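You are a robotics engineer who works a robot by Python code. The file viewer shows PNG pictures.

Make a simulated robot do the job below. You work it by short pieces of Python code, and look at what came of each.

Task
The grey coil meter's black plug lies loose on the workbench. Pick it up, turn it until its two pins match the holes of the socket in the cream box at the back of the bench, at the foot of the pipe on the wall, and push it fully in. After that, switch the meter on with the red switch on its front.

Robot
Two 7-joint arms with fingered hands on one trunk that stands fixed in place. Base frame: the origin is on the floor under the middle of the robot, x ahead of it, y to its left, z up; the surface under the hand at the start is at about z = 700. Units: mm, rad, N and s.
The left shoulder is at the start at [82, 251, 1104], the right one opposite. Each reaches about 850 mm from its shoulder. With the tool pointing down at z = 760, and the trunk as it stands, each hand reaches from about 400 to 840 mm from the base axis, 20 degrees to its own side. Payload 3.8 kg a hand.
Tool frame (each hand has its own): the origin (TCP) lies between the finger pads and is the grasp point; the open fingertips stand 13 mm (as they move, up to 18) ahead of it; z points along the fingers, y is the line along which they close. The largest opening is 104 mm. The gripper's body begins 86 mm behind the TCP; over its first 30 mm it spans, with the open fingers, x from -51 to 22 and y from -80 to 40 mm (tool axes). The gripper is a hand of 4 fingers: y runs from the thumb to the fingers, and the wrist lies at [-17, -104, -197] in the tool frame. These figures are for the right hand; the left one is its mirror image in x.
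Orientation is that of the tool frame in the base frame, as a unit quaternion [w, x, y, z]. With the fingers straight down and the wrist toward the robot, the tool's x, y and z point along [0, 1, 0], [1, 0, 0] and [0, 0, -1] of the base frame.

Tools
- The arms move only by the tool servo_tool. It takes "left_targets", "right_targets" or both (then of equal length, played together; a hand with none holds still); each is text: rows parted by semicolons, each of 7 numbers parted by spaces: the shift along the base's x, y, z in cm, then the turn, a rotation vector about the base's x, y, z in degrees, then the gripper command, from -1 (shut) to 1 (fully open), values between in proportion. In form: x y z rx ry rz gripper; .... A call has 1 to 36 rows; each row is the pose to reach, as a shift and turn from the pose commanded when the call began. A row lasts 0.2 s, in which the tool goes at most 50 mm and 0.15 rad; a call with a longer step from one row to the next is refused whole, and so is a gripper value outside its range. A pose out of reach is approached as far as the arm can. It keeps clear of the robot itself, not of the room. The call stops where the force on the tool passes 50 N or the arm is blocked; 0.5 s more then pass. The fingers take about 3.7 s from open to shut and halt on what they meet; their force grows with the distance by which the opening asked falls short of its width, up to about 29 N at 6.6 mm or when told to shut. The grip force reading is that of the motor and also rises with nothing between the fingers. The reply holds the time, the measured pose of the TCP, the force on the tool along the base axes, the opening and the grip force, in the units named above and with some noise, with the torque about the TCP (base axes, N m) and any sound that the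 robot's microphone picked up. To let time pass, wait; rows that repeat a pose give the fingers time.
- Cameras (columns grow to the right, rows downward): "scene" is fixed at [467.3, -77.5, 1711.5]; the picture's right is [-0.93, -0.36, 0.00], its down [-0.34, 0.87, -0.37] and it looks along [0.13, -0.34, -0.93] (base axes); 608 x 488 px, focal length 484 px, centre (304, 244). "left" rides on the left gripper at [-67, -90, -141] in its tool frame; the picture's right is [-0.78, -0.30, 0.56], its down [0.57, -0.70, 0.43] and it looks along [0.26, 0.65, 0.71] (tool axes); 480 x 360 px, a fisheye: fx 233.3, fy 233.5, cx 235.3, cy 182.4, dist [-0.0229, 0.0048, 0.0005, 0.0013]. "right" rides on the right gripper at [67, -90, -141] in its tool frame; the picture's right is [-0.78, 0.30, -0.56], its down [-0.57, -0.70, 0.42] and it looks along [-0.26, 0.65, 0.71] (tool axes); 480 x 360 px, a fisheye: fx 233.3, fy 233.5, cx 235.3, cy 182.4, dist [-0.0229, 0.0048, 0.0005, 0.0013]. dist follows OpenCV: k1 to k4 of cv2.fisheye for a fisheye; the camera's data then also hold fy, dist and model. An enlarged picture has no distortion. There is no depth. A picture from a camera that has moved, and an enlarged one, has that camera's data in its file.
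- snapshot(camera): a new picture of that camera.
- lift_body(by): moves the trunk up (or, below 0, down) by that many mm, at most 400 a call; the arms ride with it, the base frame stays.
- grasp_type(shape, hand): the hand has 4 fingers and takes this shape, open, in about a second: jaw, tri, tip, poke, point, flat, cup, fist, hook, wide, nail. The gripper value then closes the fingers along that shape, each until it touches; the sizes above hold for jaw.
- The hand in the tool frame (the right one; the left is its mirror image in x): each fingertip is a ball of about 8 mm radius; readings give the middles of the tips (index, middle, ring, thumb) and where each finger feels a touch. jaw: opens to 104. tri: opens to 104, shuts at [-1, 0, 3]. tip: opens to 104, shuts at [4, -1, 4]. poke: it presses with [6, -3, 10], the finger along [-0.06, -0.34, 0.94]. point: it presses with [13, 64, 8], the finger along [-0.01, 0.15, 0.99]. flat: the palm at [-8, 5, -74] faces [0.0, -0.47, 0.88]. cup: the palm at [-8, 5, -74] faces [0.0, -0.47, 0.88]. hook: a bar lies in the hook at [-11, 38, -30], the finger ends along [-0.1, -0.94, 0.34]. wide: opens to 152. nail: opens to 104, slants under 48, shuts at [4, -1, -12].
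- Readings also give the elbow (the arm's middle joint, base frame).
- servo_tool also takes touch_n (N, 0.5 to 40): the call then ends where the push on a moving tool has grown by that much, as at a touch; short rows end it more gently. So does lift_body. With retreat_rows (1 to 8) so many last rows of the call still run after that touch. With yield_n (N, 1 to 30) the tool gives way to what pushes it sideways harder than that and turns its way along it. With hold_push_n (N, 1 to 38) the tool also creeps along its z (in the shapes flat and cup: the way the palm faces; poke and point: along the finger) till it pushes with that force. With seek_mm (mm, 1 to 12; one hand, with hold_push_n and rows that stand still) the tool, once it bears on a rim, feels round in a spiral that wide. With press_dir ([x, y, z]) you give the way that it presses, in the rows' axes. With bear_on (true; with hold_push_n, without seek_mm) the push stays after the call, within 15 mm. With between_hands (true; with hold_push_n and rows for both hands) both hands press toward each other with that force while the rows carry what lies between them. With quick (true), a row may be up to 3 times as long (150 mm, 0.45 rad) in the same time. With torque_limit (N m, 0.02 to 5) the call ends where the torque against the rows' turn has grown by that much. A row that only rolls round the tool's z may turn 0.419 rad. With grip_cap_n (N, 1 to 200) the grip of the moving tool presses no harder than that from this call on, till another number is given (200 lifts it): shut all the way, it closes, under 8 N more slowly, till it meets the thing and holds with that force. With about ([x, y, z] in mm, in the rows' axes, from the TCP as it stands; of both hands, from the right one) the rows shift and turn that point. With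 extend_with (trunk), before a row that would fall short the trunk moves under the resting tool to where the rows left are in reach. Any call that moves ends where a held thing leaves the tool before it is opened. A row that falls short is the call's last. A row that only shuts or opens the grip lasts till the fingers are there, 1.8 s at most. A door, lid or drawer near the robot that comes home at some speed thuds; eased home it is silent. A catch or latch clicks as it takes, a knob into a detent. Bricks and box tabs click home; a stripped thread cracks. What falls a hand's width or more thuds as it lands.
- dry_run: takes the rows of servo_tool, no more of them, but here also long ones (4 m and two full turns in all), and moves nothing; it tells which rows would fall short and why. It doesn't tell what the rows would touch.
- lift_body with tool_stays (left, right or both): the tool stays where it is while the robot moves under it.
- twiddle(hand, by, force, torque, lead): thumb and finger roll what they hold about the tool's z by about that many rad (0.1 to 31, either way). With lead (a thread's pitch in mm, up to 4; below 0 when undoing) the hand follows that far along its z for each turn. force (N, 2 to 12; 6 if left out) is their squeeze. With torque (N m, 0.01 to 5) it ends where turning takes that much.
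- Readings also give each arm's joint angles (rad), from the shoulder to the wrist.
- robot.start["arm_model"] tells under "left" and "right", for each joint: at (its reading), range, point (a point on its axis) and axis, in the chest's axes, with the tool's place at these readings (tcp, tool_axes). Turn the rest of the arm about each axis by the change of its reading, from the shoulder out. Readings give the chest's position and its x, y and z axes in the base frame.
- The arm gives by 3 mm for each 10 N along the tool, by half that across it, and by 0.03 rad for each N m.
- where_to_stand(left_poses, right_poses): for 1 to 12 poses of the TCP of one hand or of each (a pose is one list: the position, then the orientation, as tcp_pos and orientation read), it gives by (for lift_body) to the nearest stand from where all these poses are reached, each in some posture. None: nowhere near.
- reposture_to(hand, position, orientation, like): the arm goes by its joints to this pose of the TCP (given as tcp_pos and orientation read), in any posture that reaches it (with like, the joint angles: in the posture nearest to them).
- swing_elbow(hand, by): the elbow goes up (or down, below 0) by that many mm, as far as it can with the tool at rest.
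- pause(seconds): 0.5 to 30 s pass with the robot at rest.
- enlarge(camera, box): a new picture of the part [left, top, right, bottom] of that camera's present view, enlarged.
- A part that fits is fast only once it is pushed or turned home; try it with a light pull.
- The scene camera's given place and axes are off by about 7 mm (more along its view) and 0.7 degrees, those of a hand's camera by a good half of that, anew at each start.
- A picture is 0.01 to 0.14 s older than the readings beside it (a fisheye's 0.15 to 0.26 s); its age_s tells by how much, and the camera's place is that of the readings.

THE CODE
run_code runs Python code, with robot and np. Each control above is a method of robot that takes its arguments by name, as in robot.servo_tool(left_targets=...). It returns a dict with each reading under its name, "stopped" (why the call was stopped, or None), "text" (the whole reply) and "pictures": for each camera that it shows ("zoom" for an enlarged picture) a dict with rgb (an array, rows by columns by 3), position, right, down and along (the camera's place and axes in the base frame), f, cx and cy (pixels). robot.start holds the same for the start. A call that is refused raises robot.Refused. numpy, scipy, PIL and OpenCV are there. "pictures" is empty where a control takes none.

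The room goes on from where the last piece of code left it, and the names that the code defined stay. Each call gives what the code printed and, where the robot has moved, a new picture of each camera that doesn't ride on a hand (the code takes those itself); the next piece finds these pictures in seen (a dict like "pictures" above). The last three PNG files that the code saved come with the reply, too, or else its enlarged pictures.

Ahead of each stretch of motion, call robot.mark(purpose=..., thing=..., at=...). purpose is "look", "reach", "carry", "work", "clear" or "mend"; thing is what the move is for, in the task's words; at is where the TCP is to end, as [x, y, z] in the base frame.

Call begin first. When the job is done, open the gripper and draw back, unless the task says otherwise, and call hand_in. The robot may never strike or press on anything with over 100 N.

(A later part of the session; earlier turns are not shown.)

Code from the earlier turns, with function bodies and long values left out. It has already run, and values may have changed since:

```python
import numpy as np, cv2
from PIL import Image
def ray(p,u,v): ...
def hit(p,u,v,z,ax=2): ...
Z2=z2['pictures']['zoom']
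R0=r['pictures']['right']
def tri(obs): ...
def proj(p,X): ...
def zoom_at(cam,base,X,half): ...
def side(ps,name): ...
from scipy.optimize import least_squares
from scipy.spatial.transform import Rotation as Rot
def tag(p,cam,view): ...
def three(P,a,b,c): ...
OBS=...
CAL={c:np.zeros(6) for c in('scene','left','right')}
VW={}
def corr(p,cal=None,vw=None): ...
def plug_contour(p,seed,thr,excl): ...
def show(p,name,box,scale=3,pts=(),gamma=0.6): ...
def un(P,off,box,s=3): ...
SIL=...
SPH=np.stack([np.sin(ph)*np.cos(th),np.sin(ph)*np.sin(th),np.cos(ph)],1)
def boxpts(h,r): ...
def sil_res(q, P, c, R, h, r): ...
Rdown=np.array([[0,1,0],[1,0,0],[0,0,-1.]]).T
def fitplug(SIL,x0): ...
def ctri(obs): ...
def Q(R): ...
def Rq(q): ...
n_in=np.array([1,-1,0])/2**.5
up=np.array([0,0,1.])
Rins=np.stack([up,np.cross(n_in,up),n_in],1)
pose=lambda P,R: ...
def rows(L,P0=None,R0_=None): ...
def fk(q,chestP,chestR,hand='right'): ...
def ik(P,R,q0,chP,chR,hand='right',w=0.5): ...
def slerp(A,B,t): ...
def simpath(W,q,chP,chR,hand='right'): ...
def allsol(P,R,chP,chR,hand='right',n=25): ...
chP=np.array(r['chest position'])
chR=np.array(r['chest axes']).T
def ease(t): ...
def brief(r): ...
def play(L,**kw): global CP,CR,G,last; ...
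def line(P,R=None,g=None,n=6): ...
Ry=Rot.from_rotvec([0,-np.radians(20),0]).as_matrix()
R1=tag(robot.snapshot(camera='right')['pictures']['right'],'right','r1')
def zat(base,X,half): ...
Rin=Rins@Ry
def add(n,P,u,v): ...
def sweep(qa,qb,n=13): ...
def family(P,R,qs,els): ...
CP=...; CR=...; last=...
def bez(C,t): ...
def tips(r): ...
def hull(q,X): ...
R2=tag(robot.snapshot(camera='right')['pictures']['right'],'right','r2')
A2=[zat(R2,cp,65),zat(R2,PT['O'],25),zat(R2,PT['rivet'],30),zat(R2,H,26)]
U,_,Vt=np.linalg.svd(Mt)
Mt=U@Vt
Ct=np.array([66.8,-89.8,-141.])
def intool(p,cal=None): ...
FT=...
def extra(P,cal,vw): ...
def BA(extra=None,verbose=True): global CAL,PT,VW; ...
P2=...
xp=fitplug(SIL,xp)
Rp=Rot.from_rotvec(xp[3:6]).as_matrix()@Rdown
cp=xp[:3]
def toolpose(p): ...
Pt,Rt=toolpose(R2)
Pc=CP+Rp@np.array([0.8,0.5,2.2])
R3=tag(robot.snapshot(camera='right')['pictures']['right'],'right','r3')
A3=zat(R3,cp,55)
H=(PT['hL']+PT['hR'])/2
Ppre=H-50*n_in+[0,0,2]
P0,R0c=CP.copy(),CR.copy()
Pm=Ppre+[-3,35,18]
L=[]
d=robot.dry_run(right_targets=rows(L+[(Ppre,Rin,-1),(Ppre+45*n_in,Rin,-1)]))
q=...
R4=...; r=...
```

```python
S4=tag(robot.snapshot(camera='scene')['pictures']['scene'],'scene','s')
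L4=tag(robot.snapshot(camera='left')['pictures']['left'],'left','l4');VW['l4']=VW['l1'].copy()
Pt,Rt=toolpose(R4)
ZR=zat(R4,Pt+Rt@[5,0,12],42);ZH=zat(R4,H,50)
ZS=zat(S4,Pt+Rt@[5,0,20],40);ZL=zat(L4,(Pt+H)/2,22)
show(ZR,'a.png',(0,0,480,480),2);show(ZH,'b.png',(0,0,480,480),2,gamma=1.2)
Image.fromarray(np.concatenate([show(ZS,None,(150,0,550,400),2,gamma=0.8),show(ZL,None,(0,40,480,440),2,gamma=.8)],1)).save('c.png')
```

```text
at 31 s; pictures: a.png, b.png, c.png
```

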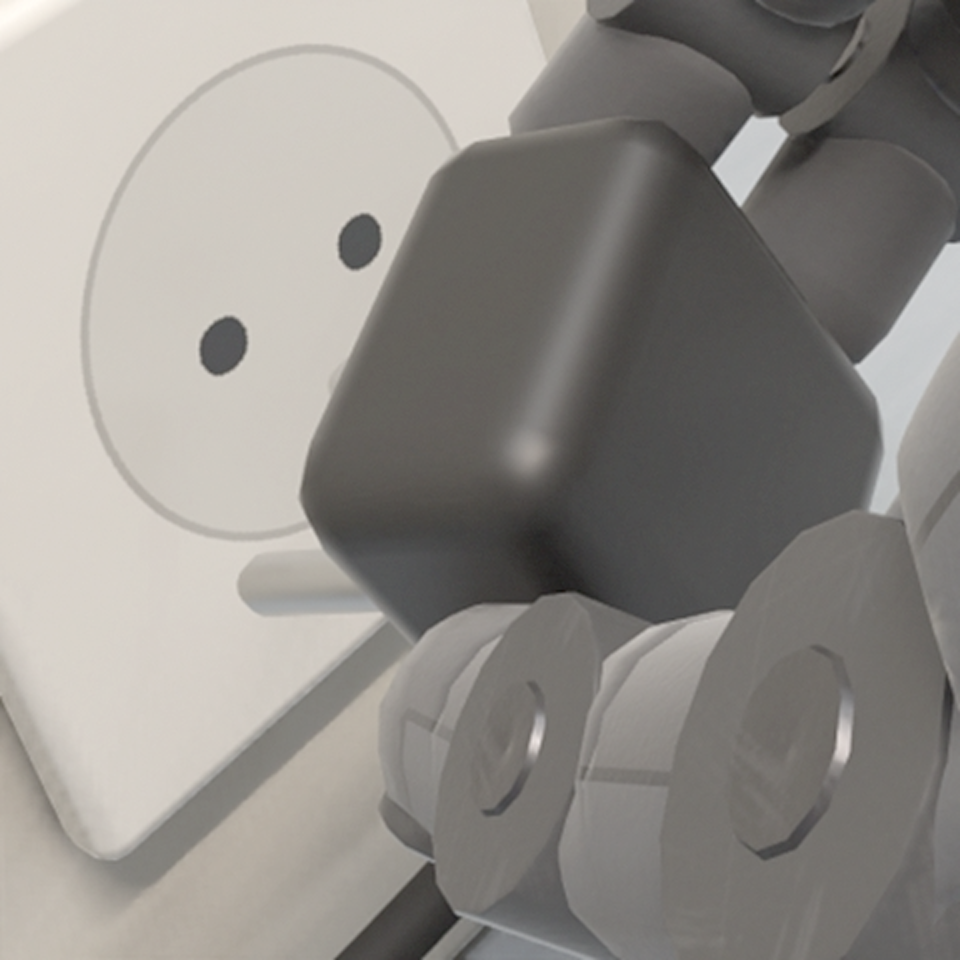

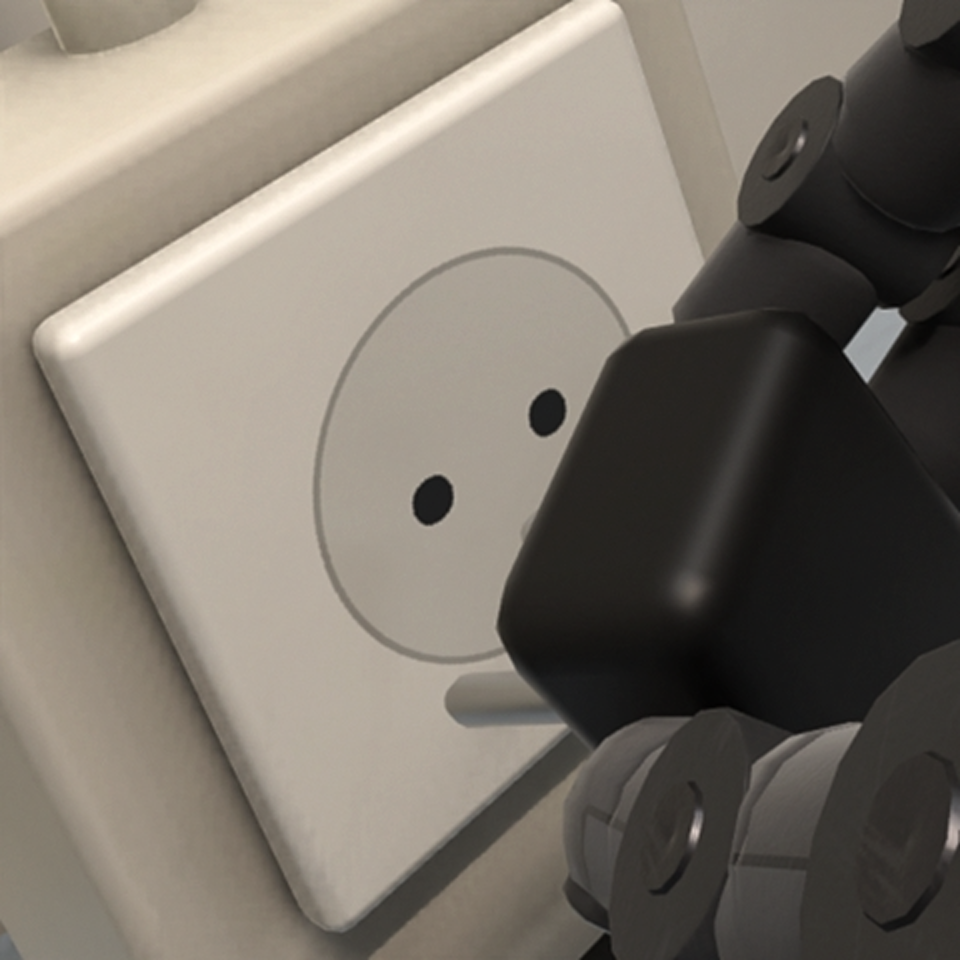

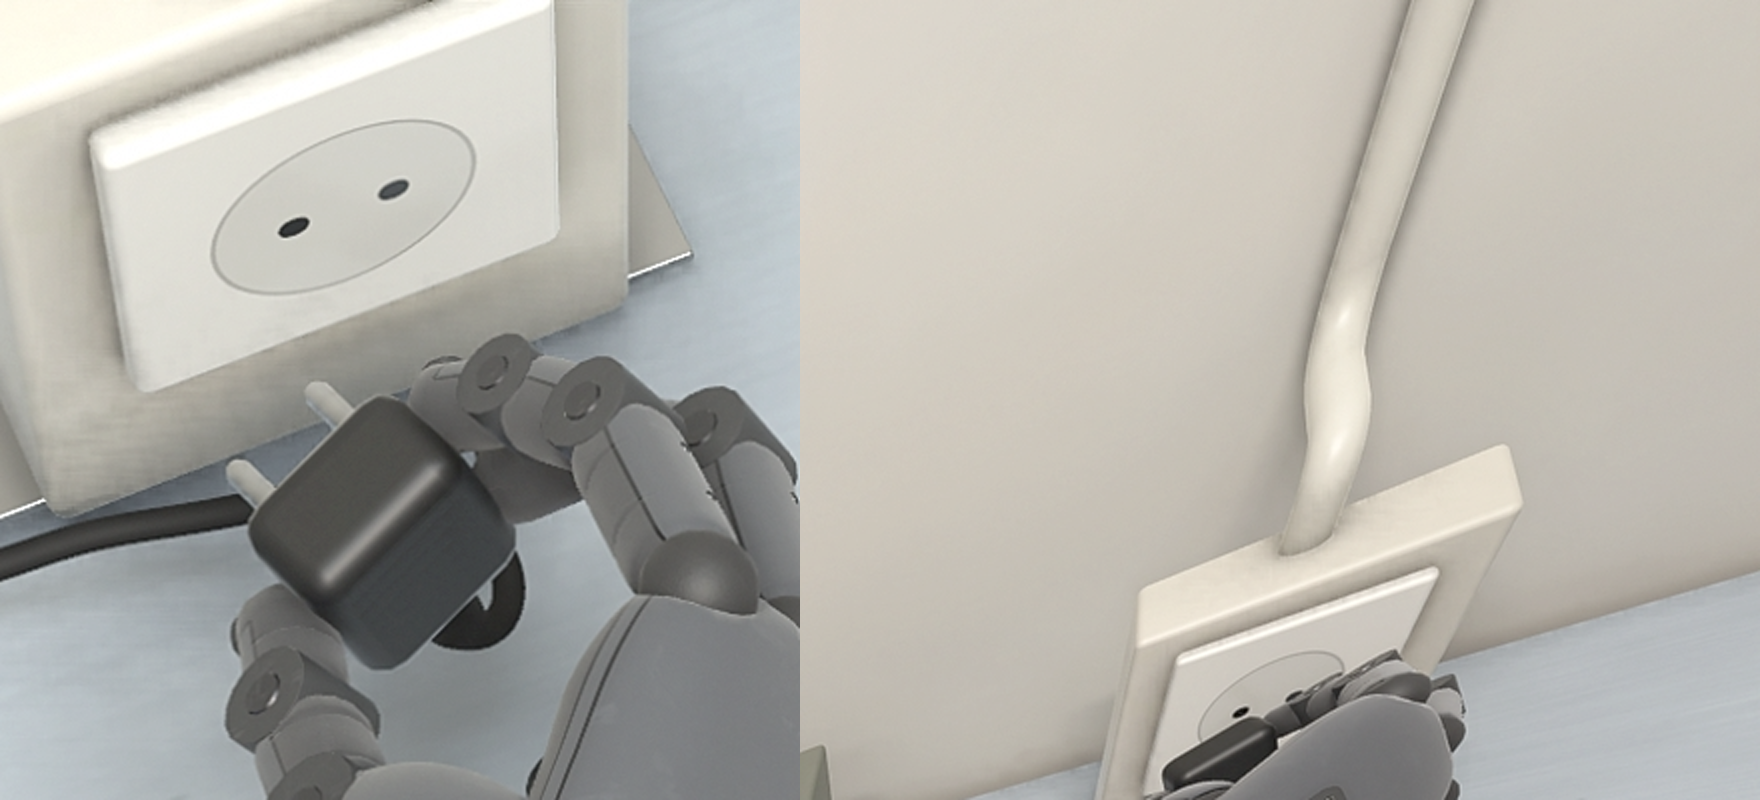

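```python
def o2(p,u,v,off=(0,0),s=2): return (p,u/s+off[0]-.5+.25,v/s+off[1]-.5+.25)
OBS['hL']+=[o2(ZR,224,345.5),o2(ZS,293.5,227,(150,0))];OBS['hR']+=[o2(ZR,360,241),o2(ZS,393.5,189,(150,0))]
OBS['pL4']=[o2(ZR,268,585),o2(ZS,240,472,(150,0))];OBS['pR4']=[o2(ZR,357,384),o2(ZS,318,393,(150,0))]
BA(extra,False)
for n in('hL','hR','pL4','pR4'): print(n,PT[n],ctri(OBS[n])[1])
print(CAL,VW['r4'],np.linalg.norm(PT['pL4']-PT['pR4']))
HB=np.array([20.1,18.1,12.1]);RB=6.9
def fit_held(sils,pins,c0,R0_):
    def f(x):
        c=x[:3];R=Rot.from_rotvec(x[3:6]).as_matrix()@R0_;out=[]
        for p,P in sils: out+=sil_res(corr(p),P,c,R,HB,RB)
        for s,(p,u,v),w in pins:
            o,d=ray(corr(p),u,v);out+=list(w*np.cross(d,c+R@[0,s*9.5,x[6]]-o))
        out.append((x[6]-28.8)*0.5)
        return np.array(out)
    s=least_squares(f,list(c0)+[0,0,0,28.8],x_scale=[1,1,1,.05,.05,.05,1]);print('rms',np.sqrt(np.mean(s.fun**2)),'pin len',s.x[6])
    return s.x[:3],Rot.from_rotvec(s.x[3:6]).as_matrix()@R0_
SR=np.array([(630,117),(560,127),(480,142),(440,166),(400,245),(350,357),(305,465),(302,500),(325,550),(400,627),(873,490),(881,440),(874,395),(800,298),(730,192),(690,140)])/2-.25
SS=np.array([(385,395),(360,408),(305,461),(255,511),(249,535),(262,563),(358,658),(385,669),(410,655),(470,598),(513,548),(513,522),(440,433),(405,402)])/2+[150,0]-.25
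Pt,Rt=toolpose(R4)
c4,Rp4=fit_held([(ZR,SR),(ZS,SS)],[(-1,OBS['pL4'][0],2),(-1,OBS['pL4'][1],2),(1,OBS['pR4'][0],1),(1,OBS['pR4'][1],2)],Pt+Rt@[0,0,5],Rt@Ry.T)
c_t=Rt.T@(c4-Pt);R_t=Rt.T@Rp4;print(c_t,np.degrees(Rot.from_matrix(R_t).as_rotvec()));print((np.array(last['right_fingertips'])-c_t)@R_t)
H=(PT['hL']+PT['hR'])/2;print(H,PT['hL']-PT['hR'])
# direction of the socket's face from long edges
for p,a,b,z in [(Z2,(176,280),(459,174),850),(Z2,(207,457),(462,363),700),(ZS,(150+155/2,391/2),(150+552/2,240/2),754),(ZH,(75/2,352/2),(615/2,22/2),834)]:
    d=hit(corr(p),*a,z)-hit(corr(p),*b,z);print(d,np.degrees(np.arctan2(d[1],d[0])))
print(Pt,last['right_tcp_pos'],CP,np.degrees(Rot.from_matrix(Rt@CR.T).as_rotvec()))
```

```text
hL [ 718.855 -536.705  793.644] [0.117 0.012 0.08  0.042 0.131]
hR [ 705.337 -550.063  793.693] [0.105 0.046 0.07  0.075 0.042 0.08 ]
pL4 [ 706.584 -484.402  802.614] [0.105 0.105]
pR4 [ 698.425 -500.976  807.915] [0.058 0.058]
{'scene': array([-4.268,  1.49 ,  0.54 , -0.001, -0.004, -0.006]), 'left': array([-0.118,  0.663, -1.99 ,  0.004, -0.001,  0.001]), 'right': array([-4.469, -0.957,  0.911, -0.   , -0.003, -0.005])} [ 0.186 -0.091  0.063  0.     0.001 -0.   ] 19.21926463078083
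rms 0.2778412463388474 pin len 29.573424819492722
[-2.244  2.616  6.817] [ 0.546 20.316  0.847]
[[ 12.564  21.185   0.098]
 [ -6.258  21.543  -6.66 ]
 [ -1.792  -7.498 -75.659]
 [  3.42  -24.902  -3.98 ]]
[ 712.096 -543.384  793.669] [13.518 13.358 -0.049]
[81.796 82.428  0.   ] 45.22036748336358
[84.971 82.815  0.   ] 44.26390216655963
[55.596 55.682  0.   ] 45.044300350341494
[57.122 52.957  0.   ] 42.83352533358472
[ 674.327 -473.183  815.26 ] [673.1, -472.3, 814.7] [ 673.009 -472.872  813.842] [-0.169 -0.146  0.304]
at 31 s; pictures: none, as the robot has not moved
```

```python
Rin=Rins@R_t.T
Pseat=H-12.1*n_in-Rin@c_t;Ppre=Pseat-26*n_in;print(Pseat,Ppre)
robot.mark(purpose='carry',thing='black plug to the socket',at=[float(a) for a in Ppre])
P0,R0c=CP.copy(),CR.copy()
L=[(bez([P0,Ppre-14*n_in,Ppre],ease(t)),slerp(R0c,Rin,ease(min(1,t*1.15))),-1) for t in np.linspace(0,1,10)[1:]]
r=play(L)
def look(k):
    R_=tag(robot.snapshot(camera='right')['pictures']['right'],'right','r%d'%k)
    ZR=zat(R_,H-12*n_in,48);ZS=zat(S4,H-15*n_in,40)
    show(ZR,'a.png',(0,0,480,480),2,gamma=0.8);show(ZS,'b.png',(144,84,464,404),3,gamma=0.9)
    return R_,ZR,ZS
R5,ZR5,ZS5=look(5)
print(np.degrees(Rot.from_matrix(Rq(r['right_orientation'])@Rin.T).as_rotvec()))
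```

```text
[ 701.51  -528.943  798.096] [ 683.126 -510.559  798.096]
t 33.7 stopped None
   right_tcp_pos [683.4, -511.1, 796.5]
   right_orientation [0.228, 0.758, -0.311, 0.525]
   right_wrist_force [-1.0, 0.7, -1.8]
   right_torque [0.01, 0.03, 0.03]
   right_opening 29.5
   right_gripper_force 28.8
   right_shape tri
   right_fingertips [[9.3, 24.0, 2.8], [-10.7, 24.1, 3.0], [-30.1, -4.4, -63.6], [-0.1, -22.2, 1.6]]
   right_touch [[9.1, 18.3, 2.8], [-11.0, 18.3, 3.1], None, [0.4, -17.3, 2.1]]
   right_joint angles [1.124, 0.602, -0.808, 1.335, -0.391, -1.955, 2.901]
   right_elbow [342.7, -414.1, 828.8]
   right joints allow a turn about the tool's z of [4.014, -6.283]
   chest position [108.4, 0.2, 1009.2]
[-0.251 -0.009  0.009]
at 34 s; pictures: scene, a.png, b.png
```

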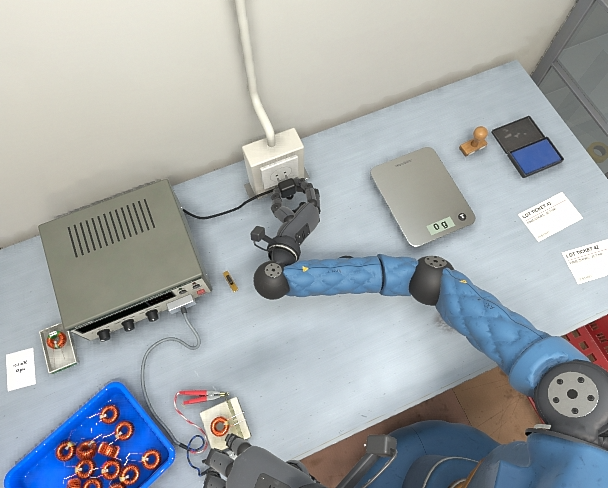

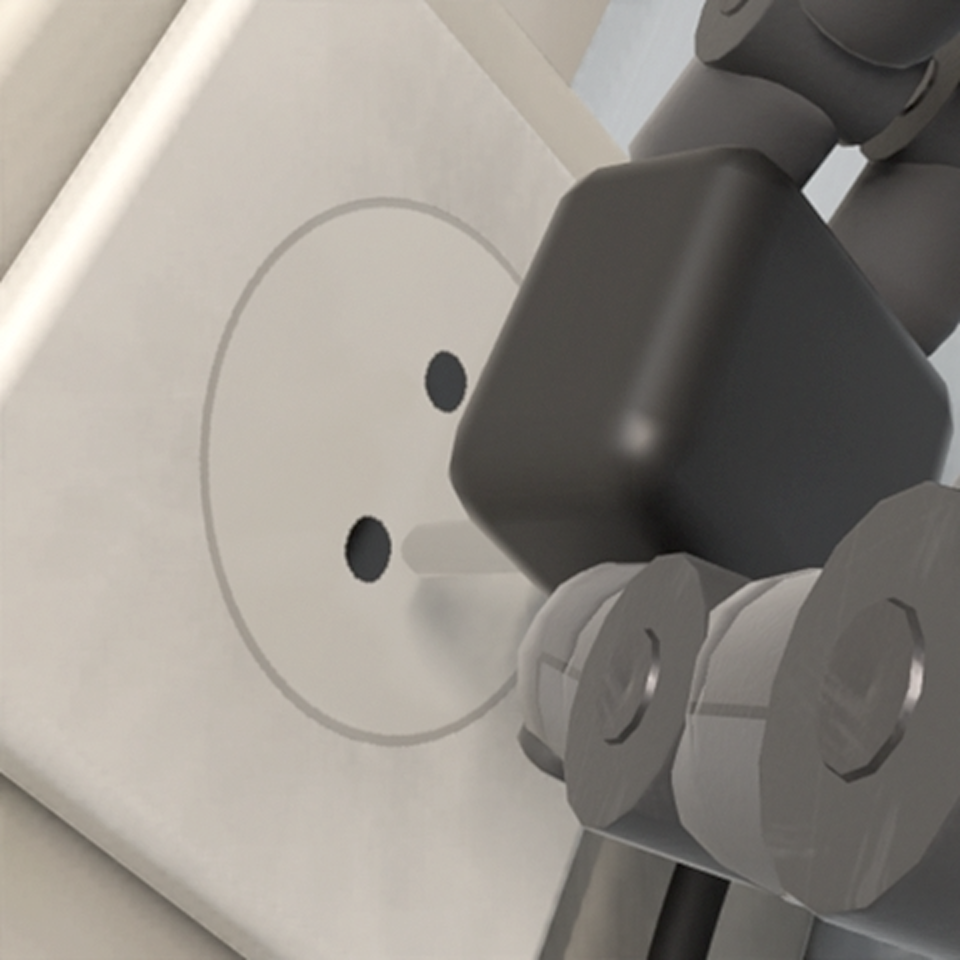

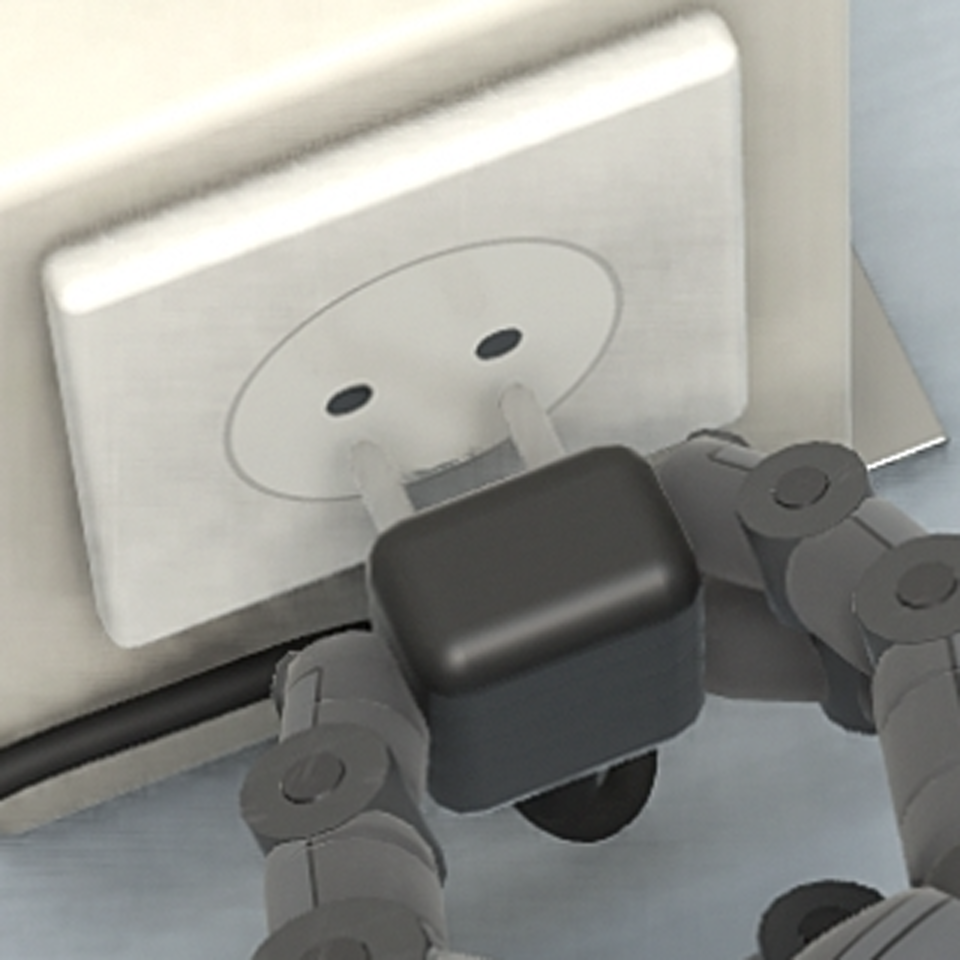

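```python
def o3(p,u,v): return (p,u/3+144-1/3,v/3+84-1/3)
OBS['hL']+=[o2(ZR5,368.5,549),o3(ZS5,349,399.5)];OBS['hR']+=[o2(ZR5,446,381.5),o3(ZS5,498.5,343)]
OBS['pL5']=[o2(ZR5,429,549),o3(ZS5,368,459)]
BA(extra,False);H=(PT['hL']+PT['hR'])/2
hL5,e=ctri(OBS['hL'][-2:]);pL5,e2=ctri(OBS['pL5']);print(hL5,e,pL5,e2,'pin-hole (up,right,in)',(pL5-hL5)@Rins)
SR=np.array([(735,146),(670,155),(600,167),(568,190),(530,262),(490,355),(456,435),(450,475),(470,520),(545,592),(945,465),(952,425),(945,388),(880,302),(820,212),(785,167)])/2-.25
SS=np.array([(615,444),(575,452),(490,484),(400,520),(372,548),(370,585),(435,795),(465,812),(500,806),(590,772),(680,735),(704,705),(698,570),(655,475)])/3+[144,84]-1/3
c5,Rp5=fit_held([(ZR5,SR),(ZS5,SS)],[(-1,OBS['pL5'][0],2),(-1,OBS['pL5'][1],2),(1,o3(ZS5,517,401),2)],H-38*n_in,Rins)
print((c5-H)@Rins,np.degrees(Rot.from_matrix(Rins.T@Rp5).as_rotvec()))
for s,h in((-1,'hL'),(1,'hR')): print((c5+Rp5@[0,s*9.5,29.2]-PT[h])@Rins)
print(robot.dry_run(right_targets=rows([(CP+k*n_in,CR,-1) for k in (10,20,30,40)]))['text'])
```

```text
[ 719.127 -536.629  793.27 ] [0.035 0.035] [ 713.68  -529.811  793.873] [0.082 0.082] pin-hole (up,right,in) [ 0.603 -0.97  -8.673]
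rms 0.2177747939630845 pin len 29.147770716544454
[  0.788  -0.921 -37.683] [ 0.238 -0.368 -0.529]
[ 0.579 -1.032 -8.604]
[ 0.62  -1.051 -8.363]
every row is in reach
right fingertips at the last pose, as now bent (base frame): [[699.0, -560.0, 805.0], [694.0, -556.0, 786.0], [665.0, -487.0, 791.0], [729.0, -525.0, 796.0]]
at 34 s; pictures: scene
```

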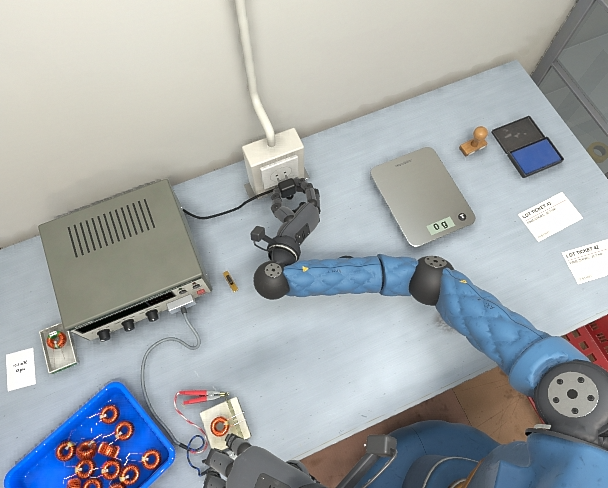

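```python
Pal=CP+Rins@np.array([-0.6,1.0,0]);Pseat=Pal+25.6*n_in
robot.mark(purpose='work',thing='push the black plug into the socket',at=[float(a) for a in Pseat])
r=play([(Pal+k*n_in,Rin,-1) for k in (2,4,6,8,10,12)],touch_n=8)
print((np.array(r['right_tcp_pos'])-Pseat)@Rins,np.array(r['right_wrist_force'])@Rins)
R6,ZR6,ZS6=look(6)
```

```text
t 35.3 stopped None
   right_tcp_pos [691.7, -519.6, 798.8]
   right_orientation [0.228, 0.759, -0.311, 0.525]
   right_wrist_force [-3.1, 0.7, -1.6]
   right_torque [0.01, 0.05, -0.03]
   right_opening 29.5
   right_gripper_force 29.1
   right_shape tri
   right_fingertips [[9.3, 24.0, 2.8], [-10.7, 24.1, 3.0], [-30.1, -4.4, -63.6], [-0.1, -22.2, 1.6]]
   right_touch [[8.3, 19.2, 2.8], [-10.7, 19.1, 3.0], None, [0.5, -16.9, 1.8]]
   right_joint angles [1.061, 0.515, -0.618, 1.285, -0.562, -1.868, 2.796]
   right_elbow [345.0, -397.6, 814.8]
   right joints allow a turn about the tool's z of [4.014, -6.283]
   chest position [107.9, 0.6, 1007.6]
[  1.304  -0.67  -13.144] [-1.6    1.697 -2.687]
at 35 s; pictures: scene, a.png, b.png
```

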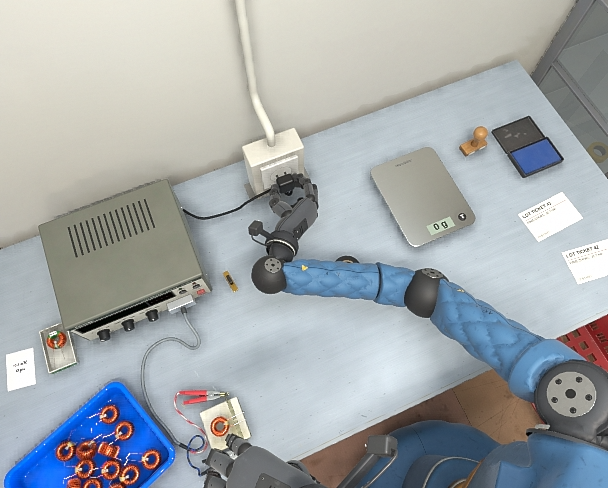

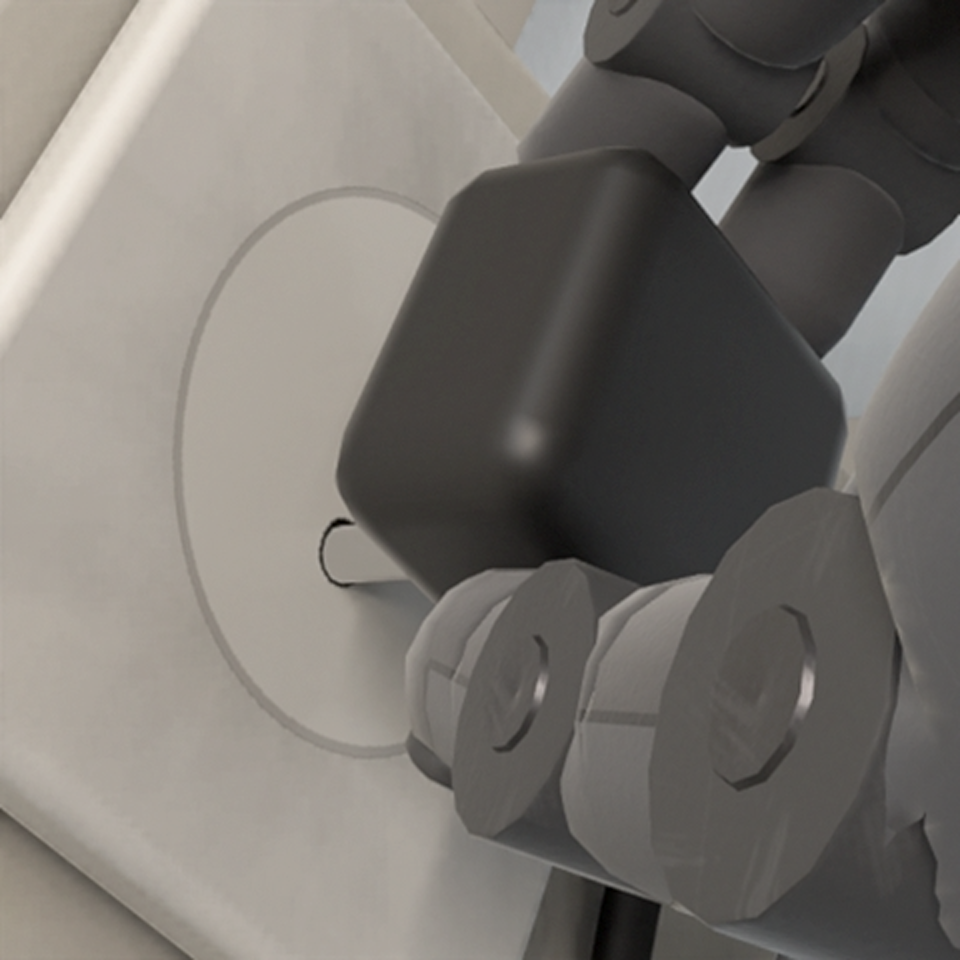

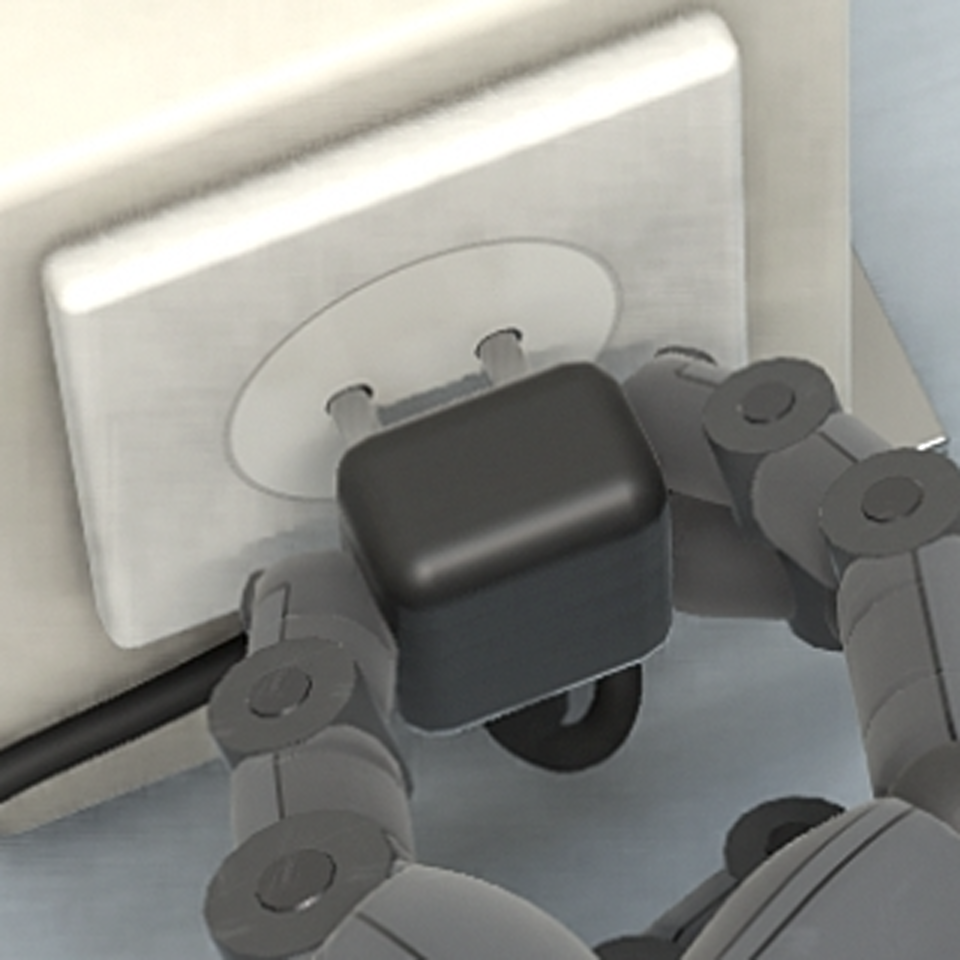

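```python
r=play([(Pal+k*n_in,Rin,-1) for k in (14,16.5,19,21.5,24,26,27.5,29,30.5,32)],touch_n=24)
print((np.array(r['right_tcp_pos'])-Pseat)@Rins,np.array(r['right_wrist_force'])@Rins)
R7,ZR7,ZS7=look(7)
```

```text
t 37.8 stopped None
   right_tcp_pos [701.2, -529.4, 798.0]
   right_orientation [0.228, 0.757, -0.313, 0.525]
   right_wrist_force [-14.0, 11.8, 2.1]
   right_torque [0.09, -0.04, -0.04]
   right_opening 30.1
   right_gripper_force 29.2
   right_shape tri
   right_fingertips [[9.3, 24.0, 2.8], [-10.7, 24.1, 3.0], [-30.1, -4.4, -63.6], [-1.0, -22.9, 2.9]]
   right_touch [[8.2, 19.8, 2.9], [-11.6, 18.8, 2.5], None, [-0.8, -16.2, 2.2]]
   right_joint angles [1.019, 0.382, -0.368, 1.21, -0.787, -1.724, 2.688]
   right_elbow [346.1, -360.9, 798.2]
   right joints allow a turn about the tool's z of [4.014, -6.283]
   chest position [108.0, 2.4, 1007.6]
   heard snap
[ 0.504 -0.458  0.503] [  2.1     1.556 -18.243]
at 38 s; pictures: scene, a.png, b.png
```

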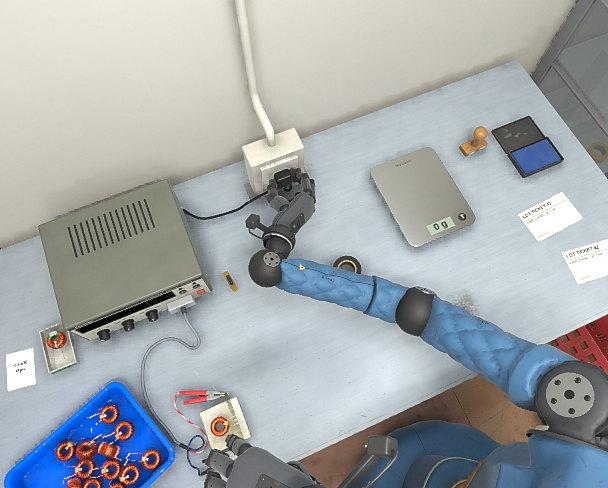

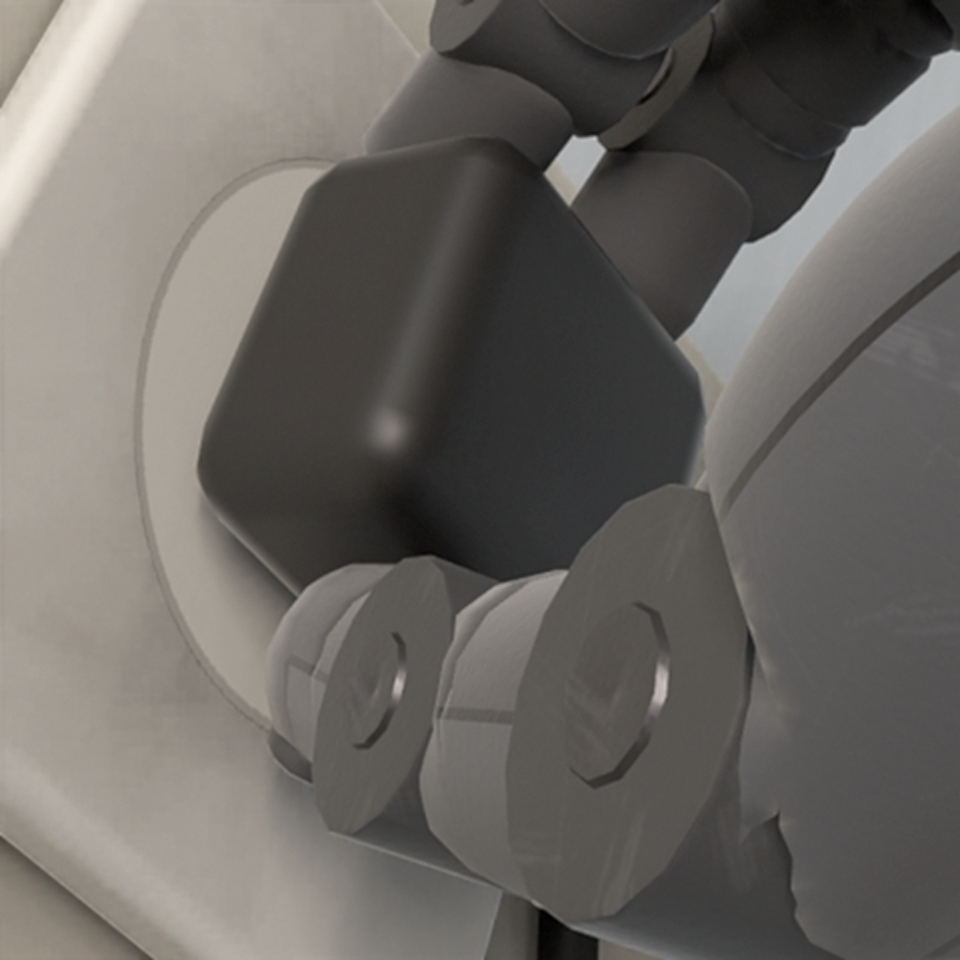

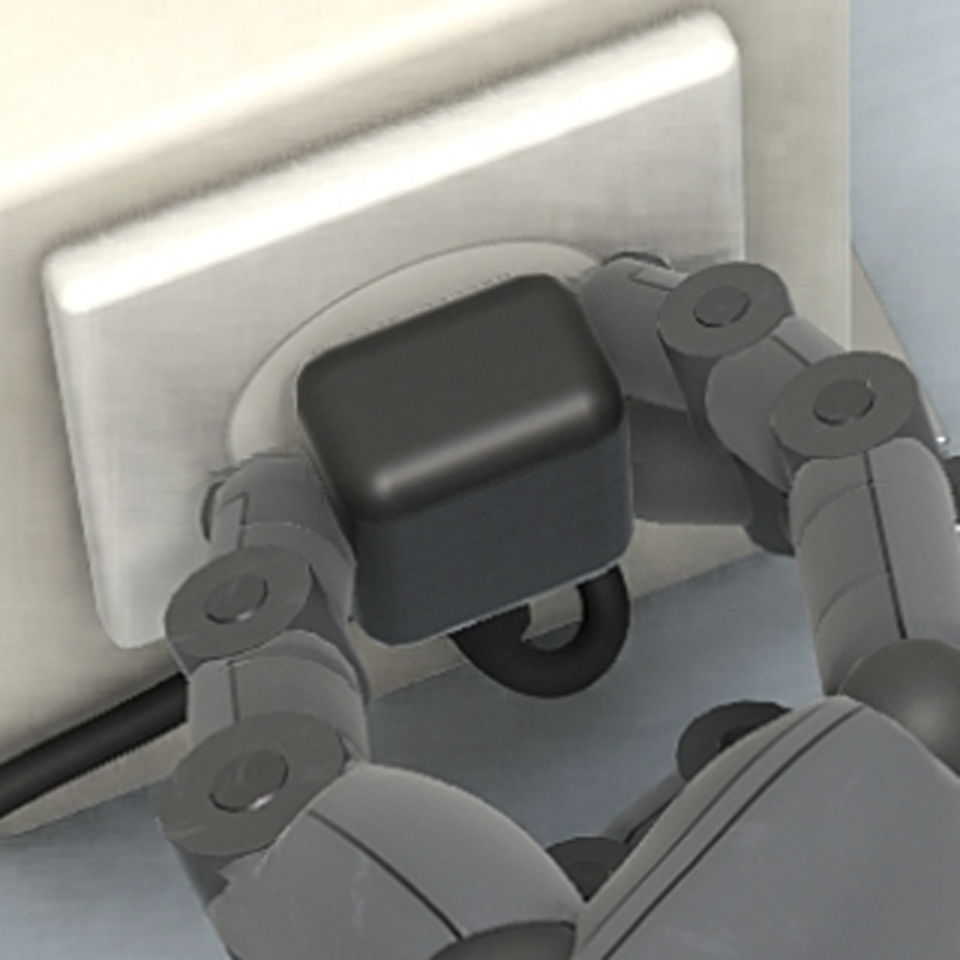

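```python
VW['r7']=VW['r5'].copy()
SS7=np.array([(543,274),(500,283),(415,316),(325,351),(300,378),(298,412),(360,628),(392,645),(425,638),(520,602),(610,567),(633,535),(623,400),(580,302)])/3+[144,84]-1/3
SR7=np.array([(485,136),(420,145),(345,159),(312,186),(275,258),(238,345),(204,430),(198,470),(218,518),(292,590),(697,455),(705,420),(698,378),(632,295),(570,205),(535,158)])/2-.25
for p,P in((ZS7,SS7),(ZR7,SR7)):
    s=least_squares(lambda x:sil_res(corr(p),P,H+Rins@[0,x[0],x[1]],Rins,HB,RB),[0.1,-12.]);print(s.x,np.sqrt(np.mean(s.fun**2)))
c7,Rp7=fit_held([(ZR7,SR7),(ZS7,SS7)],[],H-12*n_in,Rins);print((c7-H)@Rins,np.degrees(Rot.from_matrix(Rins.T@Rp7).as_rotvec()))
```

```text
[ -0.095 -13.16 ] 0.20145232641474967
[  2.477 -10.258] 0.6816001370614269
rms 0.4384787310478277 pin len 28.8
[  3.82   -1.117 -14.684] [ 0.946 -0.323 -0.166]
at 38 s; pictures: none, as the robot has not moved
```

```python
r=play([(Pal+k*n_in,Rin,-1) for k in (33.5,35,36.5)],touch_n=14)
print((np.array(r['right_tcp_pos'])-Pseat)@Rins,np.array(r['right_wrist_force'])@Rins)
R8,ZR8,ZS8=look(8)
def topedge(Z):
    g=Z['rgb'].astype(float).mean(2);out=[]
    for u in range(260,310,4):
        col=g[165:215,u];i=np.argmax(col<110);hi=col[i-3];lo=col[i+3];m=(hi+lo)/2;j=np.argmax(col<m)
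        out.append(165+j-1+(col[j-1]-m)/(col[j-1]-col[j]))
    return np.mean(out)
print(topedge(ZS7),topedge(ZS8),np.diff(proj(corr(ZS8),[H,H+n_in]),axis=0),np.diff(proj(corr(ZS8),[H,H+up]),axis=0))
```

```text
t 38.6 stopped None
   right_tcp_pos [701.5, -530.3, 797.5]
   right_orientation [0.23, 0.756, -0.316, 0.525]
   right_wrist_force [-21.8, 18.0, 2.9]
   right_torque [0.07, -0.11, -0.27]
   right_opening 30.1
   right_gripper_force 29.1
   right_shape tri
   right_fingertips [[9.3, 24.0, 2.8], [-10.7, 24.1, 3.0], [-30.1, -4.4, -63.6], [-1.0, -22.9, 2.9]]
   right_touch [[10.9, 21.2, 7.4], [-11.7, 19.6, 2.9], None, [-1.3, -17.3, 1.6]]
   right_joint angles [1.028, 0.377, -0.368, 1.192, -0.791, -1.723, 2.695]
   right_elbow [348.7, -359.3, 797.9]
   right joints allow a turn about the tool's z of [4.014, -6.283]
   chest position [107.2, 1.4, 1008.7]
[ 0.004 -0.033  1.352] [  2.9     2.687 -28.143]
188.0905606796814 186.2877024931886 [[-1.074 -2.274]] [[-0.131 -1.419]]
at 39 s; pictures: scene, a.png, b.png
```

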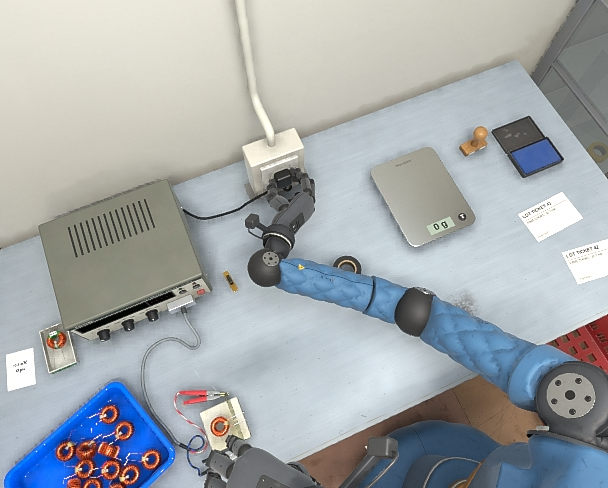

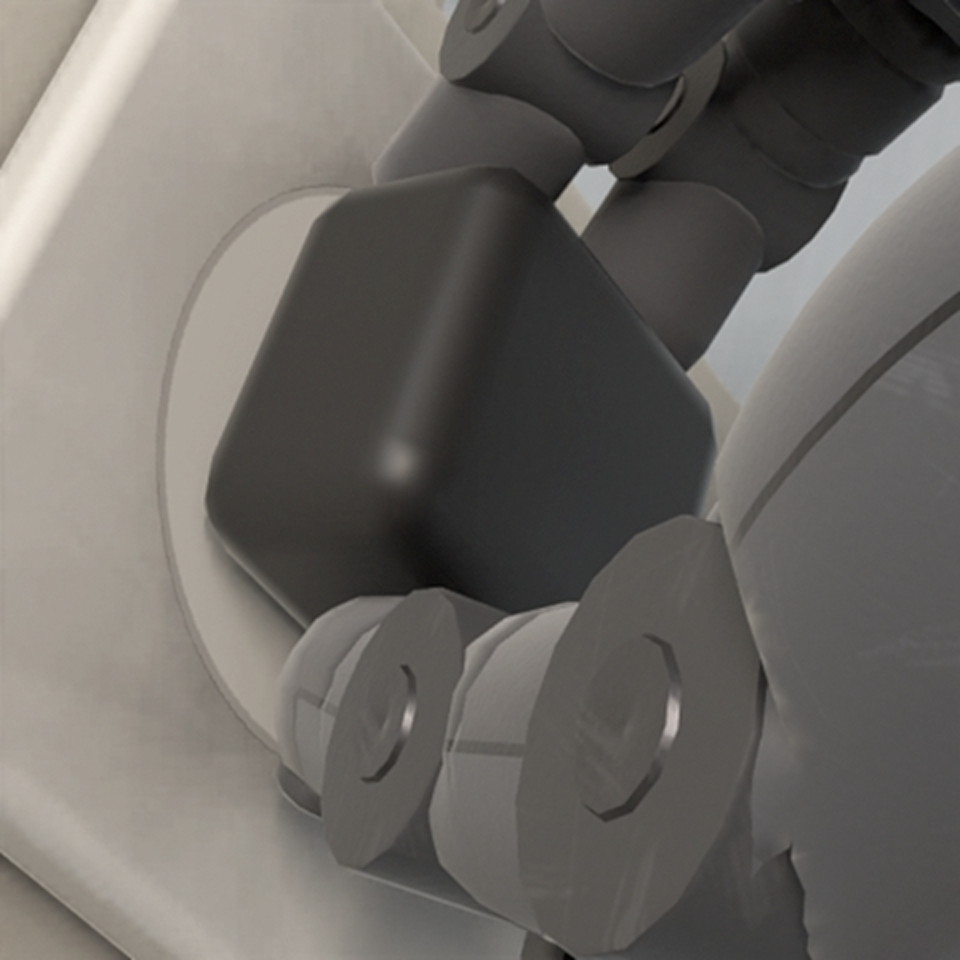

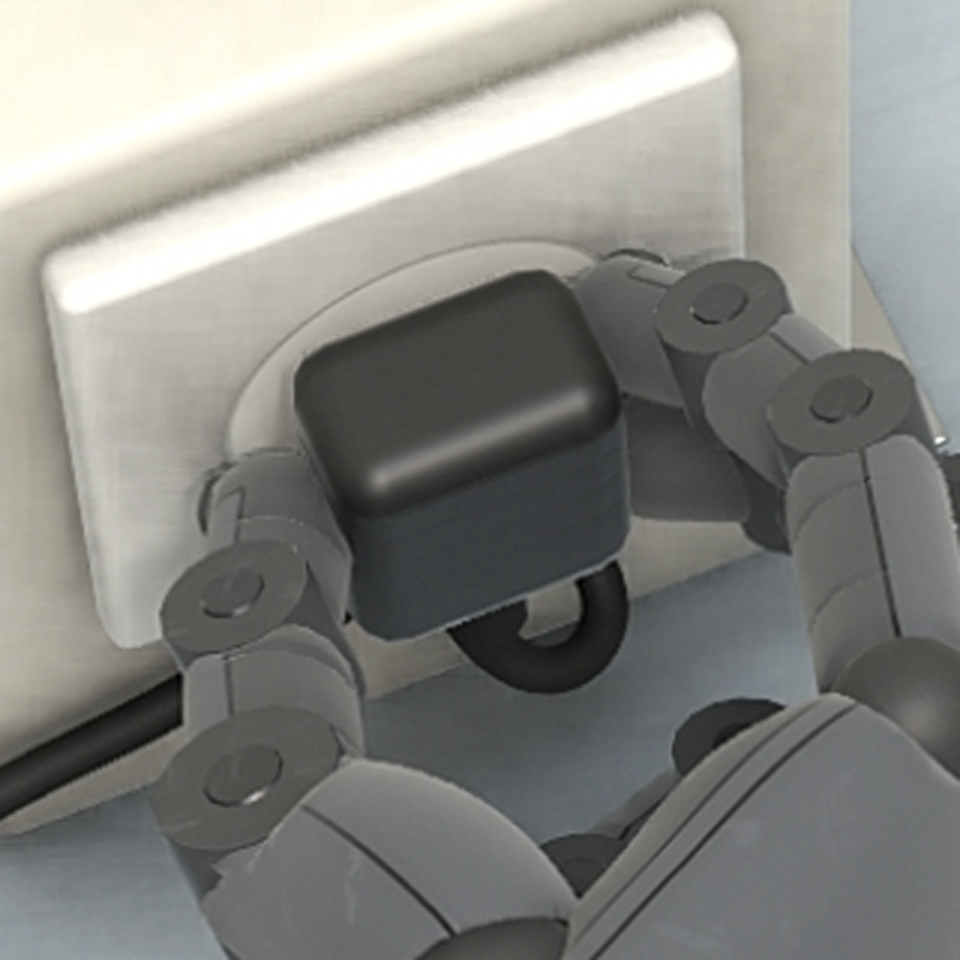

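```python
robot.mark(purpose='work',thing='light pull on the black plug to check it',at=[float(a) for a in Pseat])
r=play([(Pal+k*n_in,Rin,-1) for k in (32,28,25.6,25.6,25.6)])
print((np.array(r['right_tcp_pos'])-Pseat)@Rins,np.array(r['right_mean force'])@Rins)
R9,ZR9,ZS9=look(9);print(topedge(ZS8),topedge(ZS9))
```

```text
t 39.7 stopped None
   right_tcp_pos [700.8, -528.6, 797.6]
   right_orientation [0.228, 0.757, -0.313, 0.526]
   right_wrist_force [-3.1, 1.6, 0.2]
   right_mean force [-3.68, 2.27, 0.12]
   right_torque [0.11, -0.01, -0.04]
   right_opening 29.8
   right_gripper_force 29.1
   right_shape tri
   right_fingertips [[9.3, 24.0, 2.8], [-10.7, 24.1, 3.0], [-30.1, -4.4, -63.6], [-0.7, -22.2, 2.8]]
   right_touch [[9.7, 18.6, 3.1], [-11.7, 19.5, 2.5], None, [0.5, -17.2, 1.9]]
   right_joint angles [1.014, 0.382, -0.365, 1.222, -0.792, -1.728, 2.683]
   right_elbow [345.1, -360.9, 791.9]
   right joints allow a turn about the tool's z of [4.014, -6.283]
   chest position [107.6, 1.3, 1007.8]
[ 0.104 -0.741 -0.345] [ 0.12   0.997 -4.207]
186.2877024931886 185.78411292011236
at 40 s; pictures: scene, a.png, b.png
```

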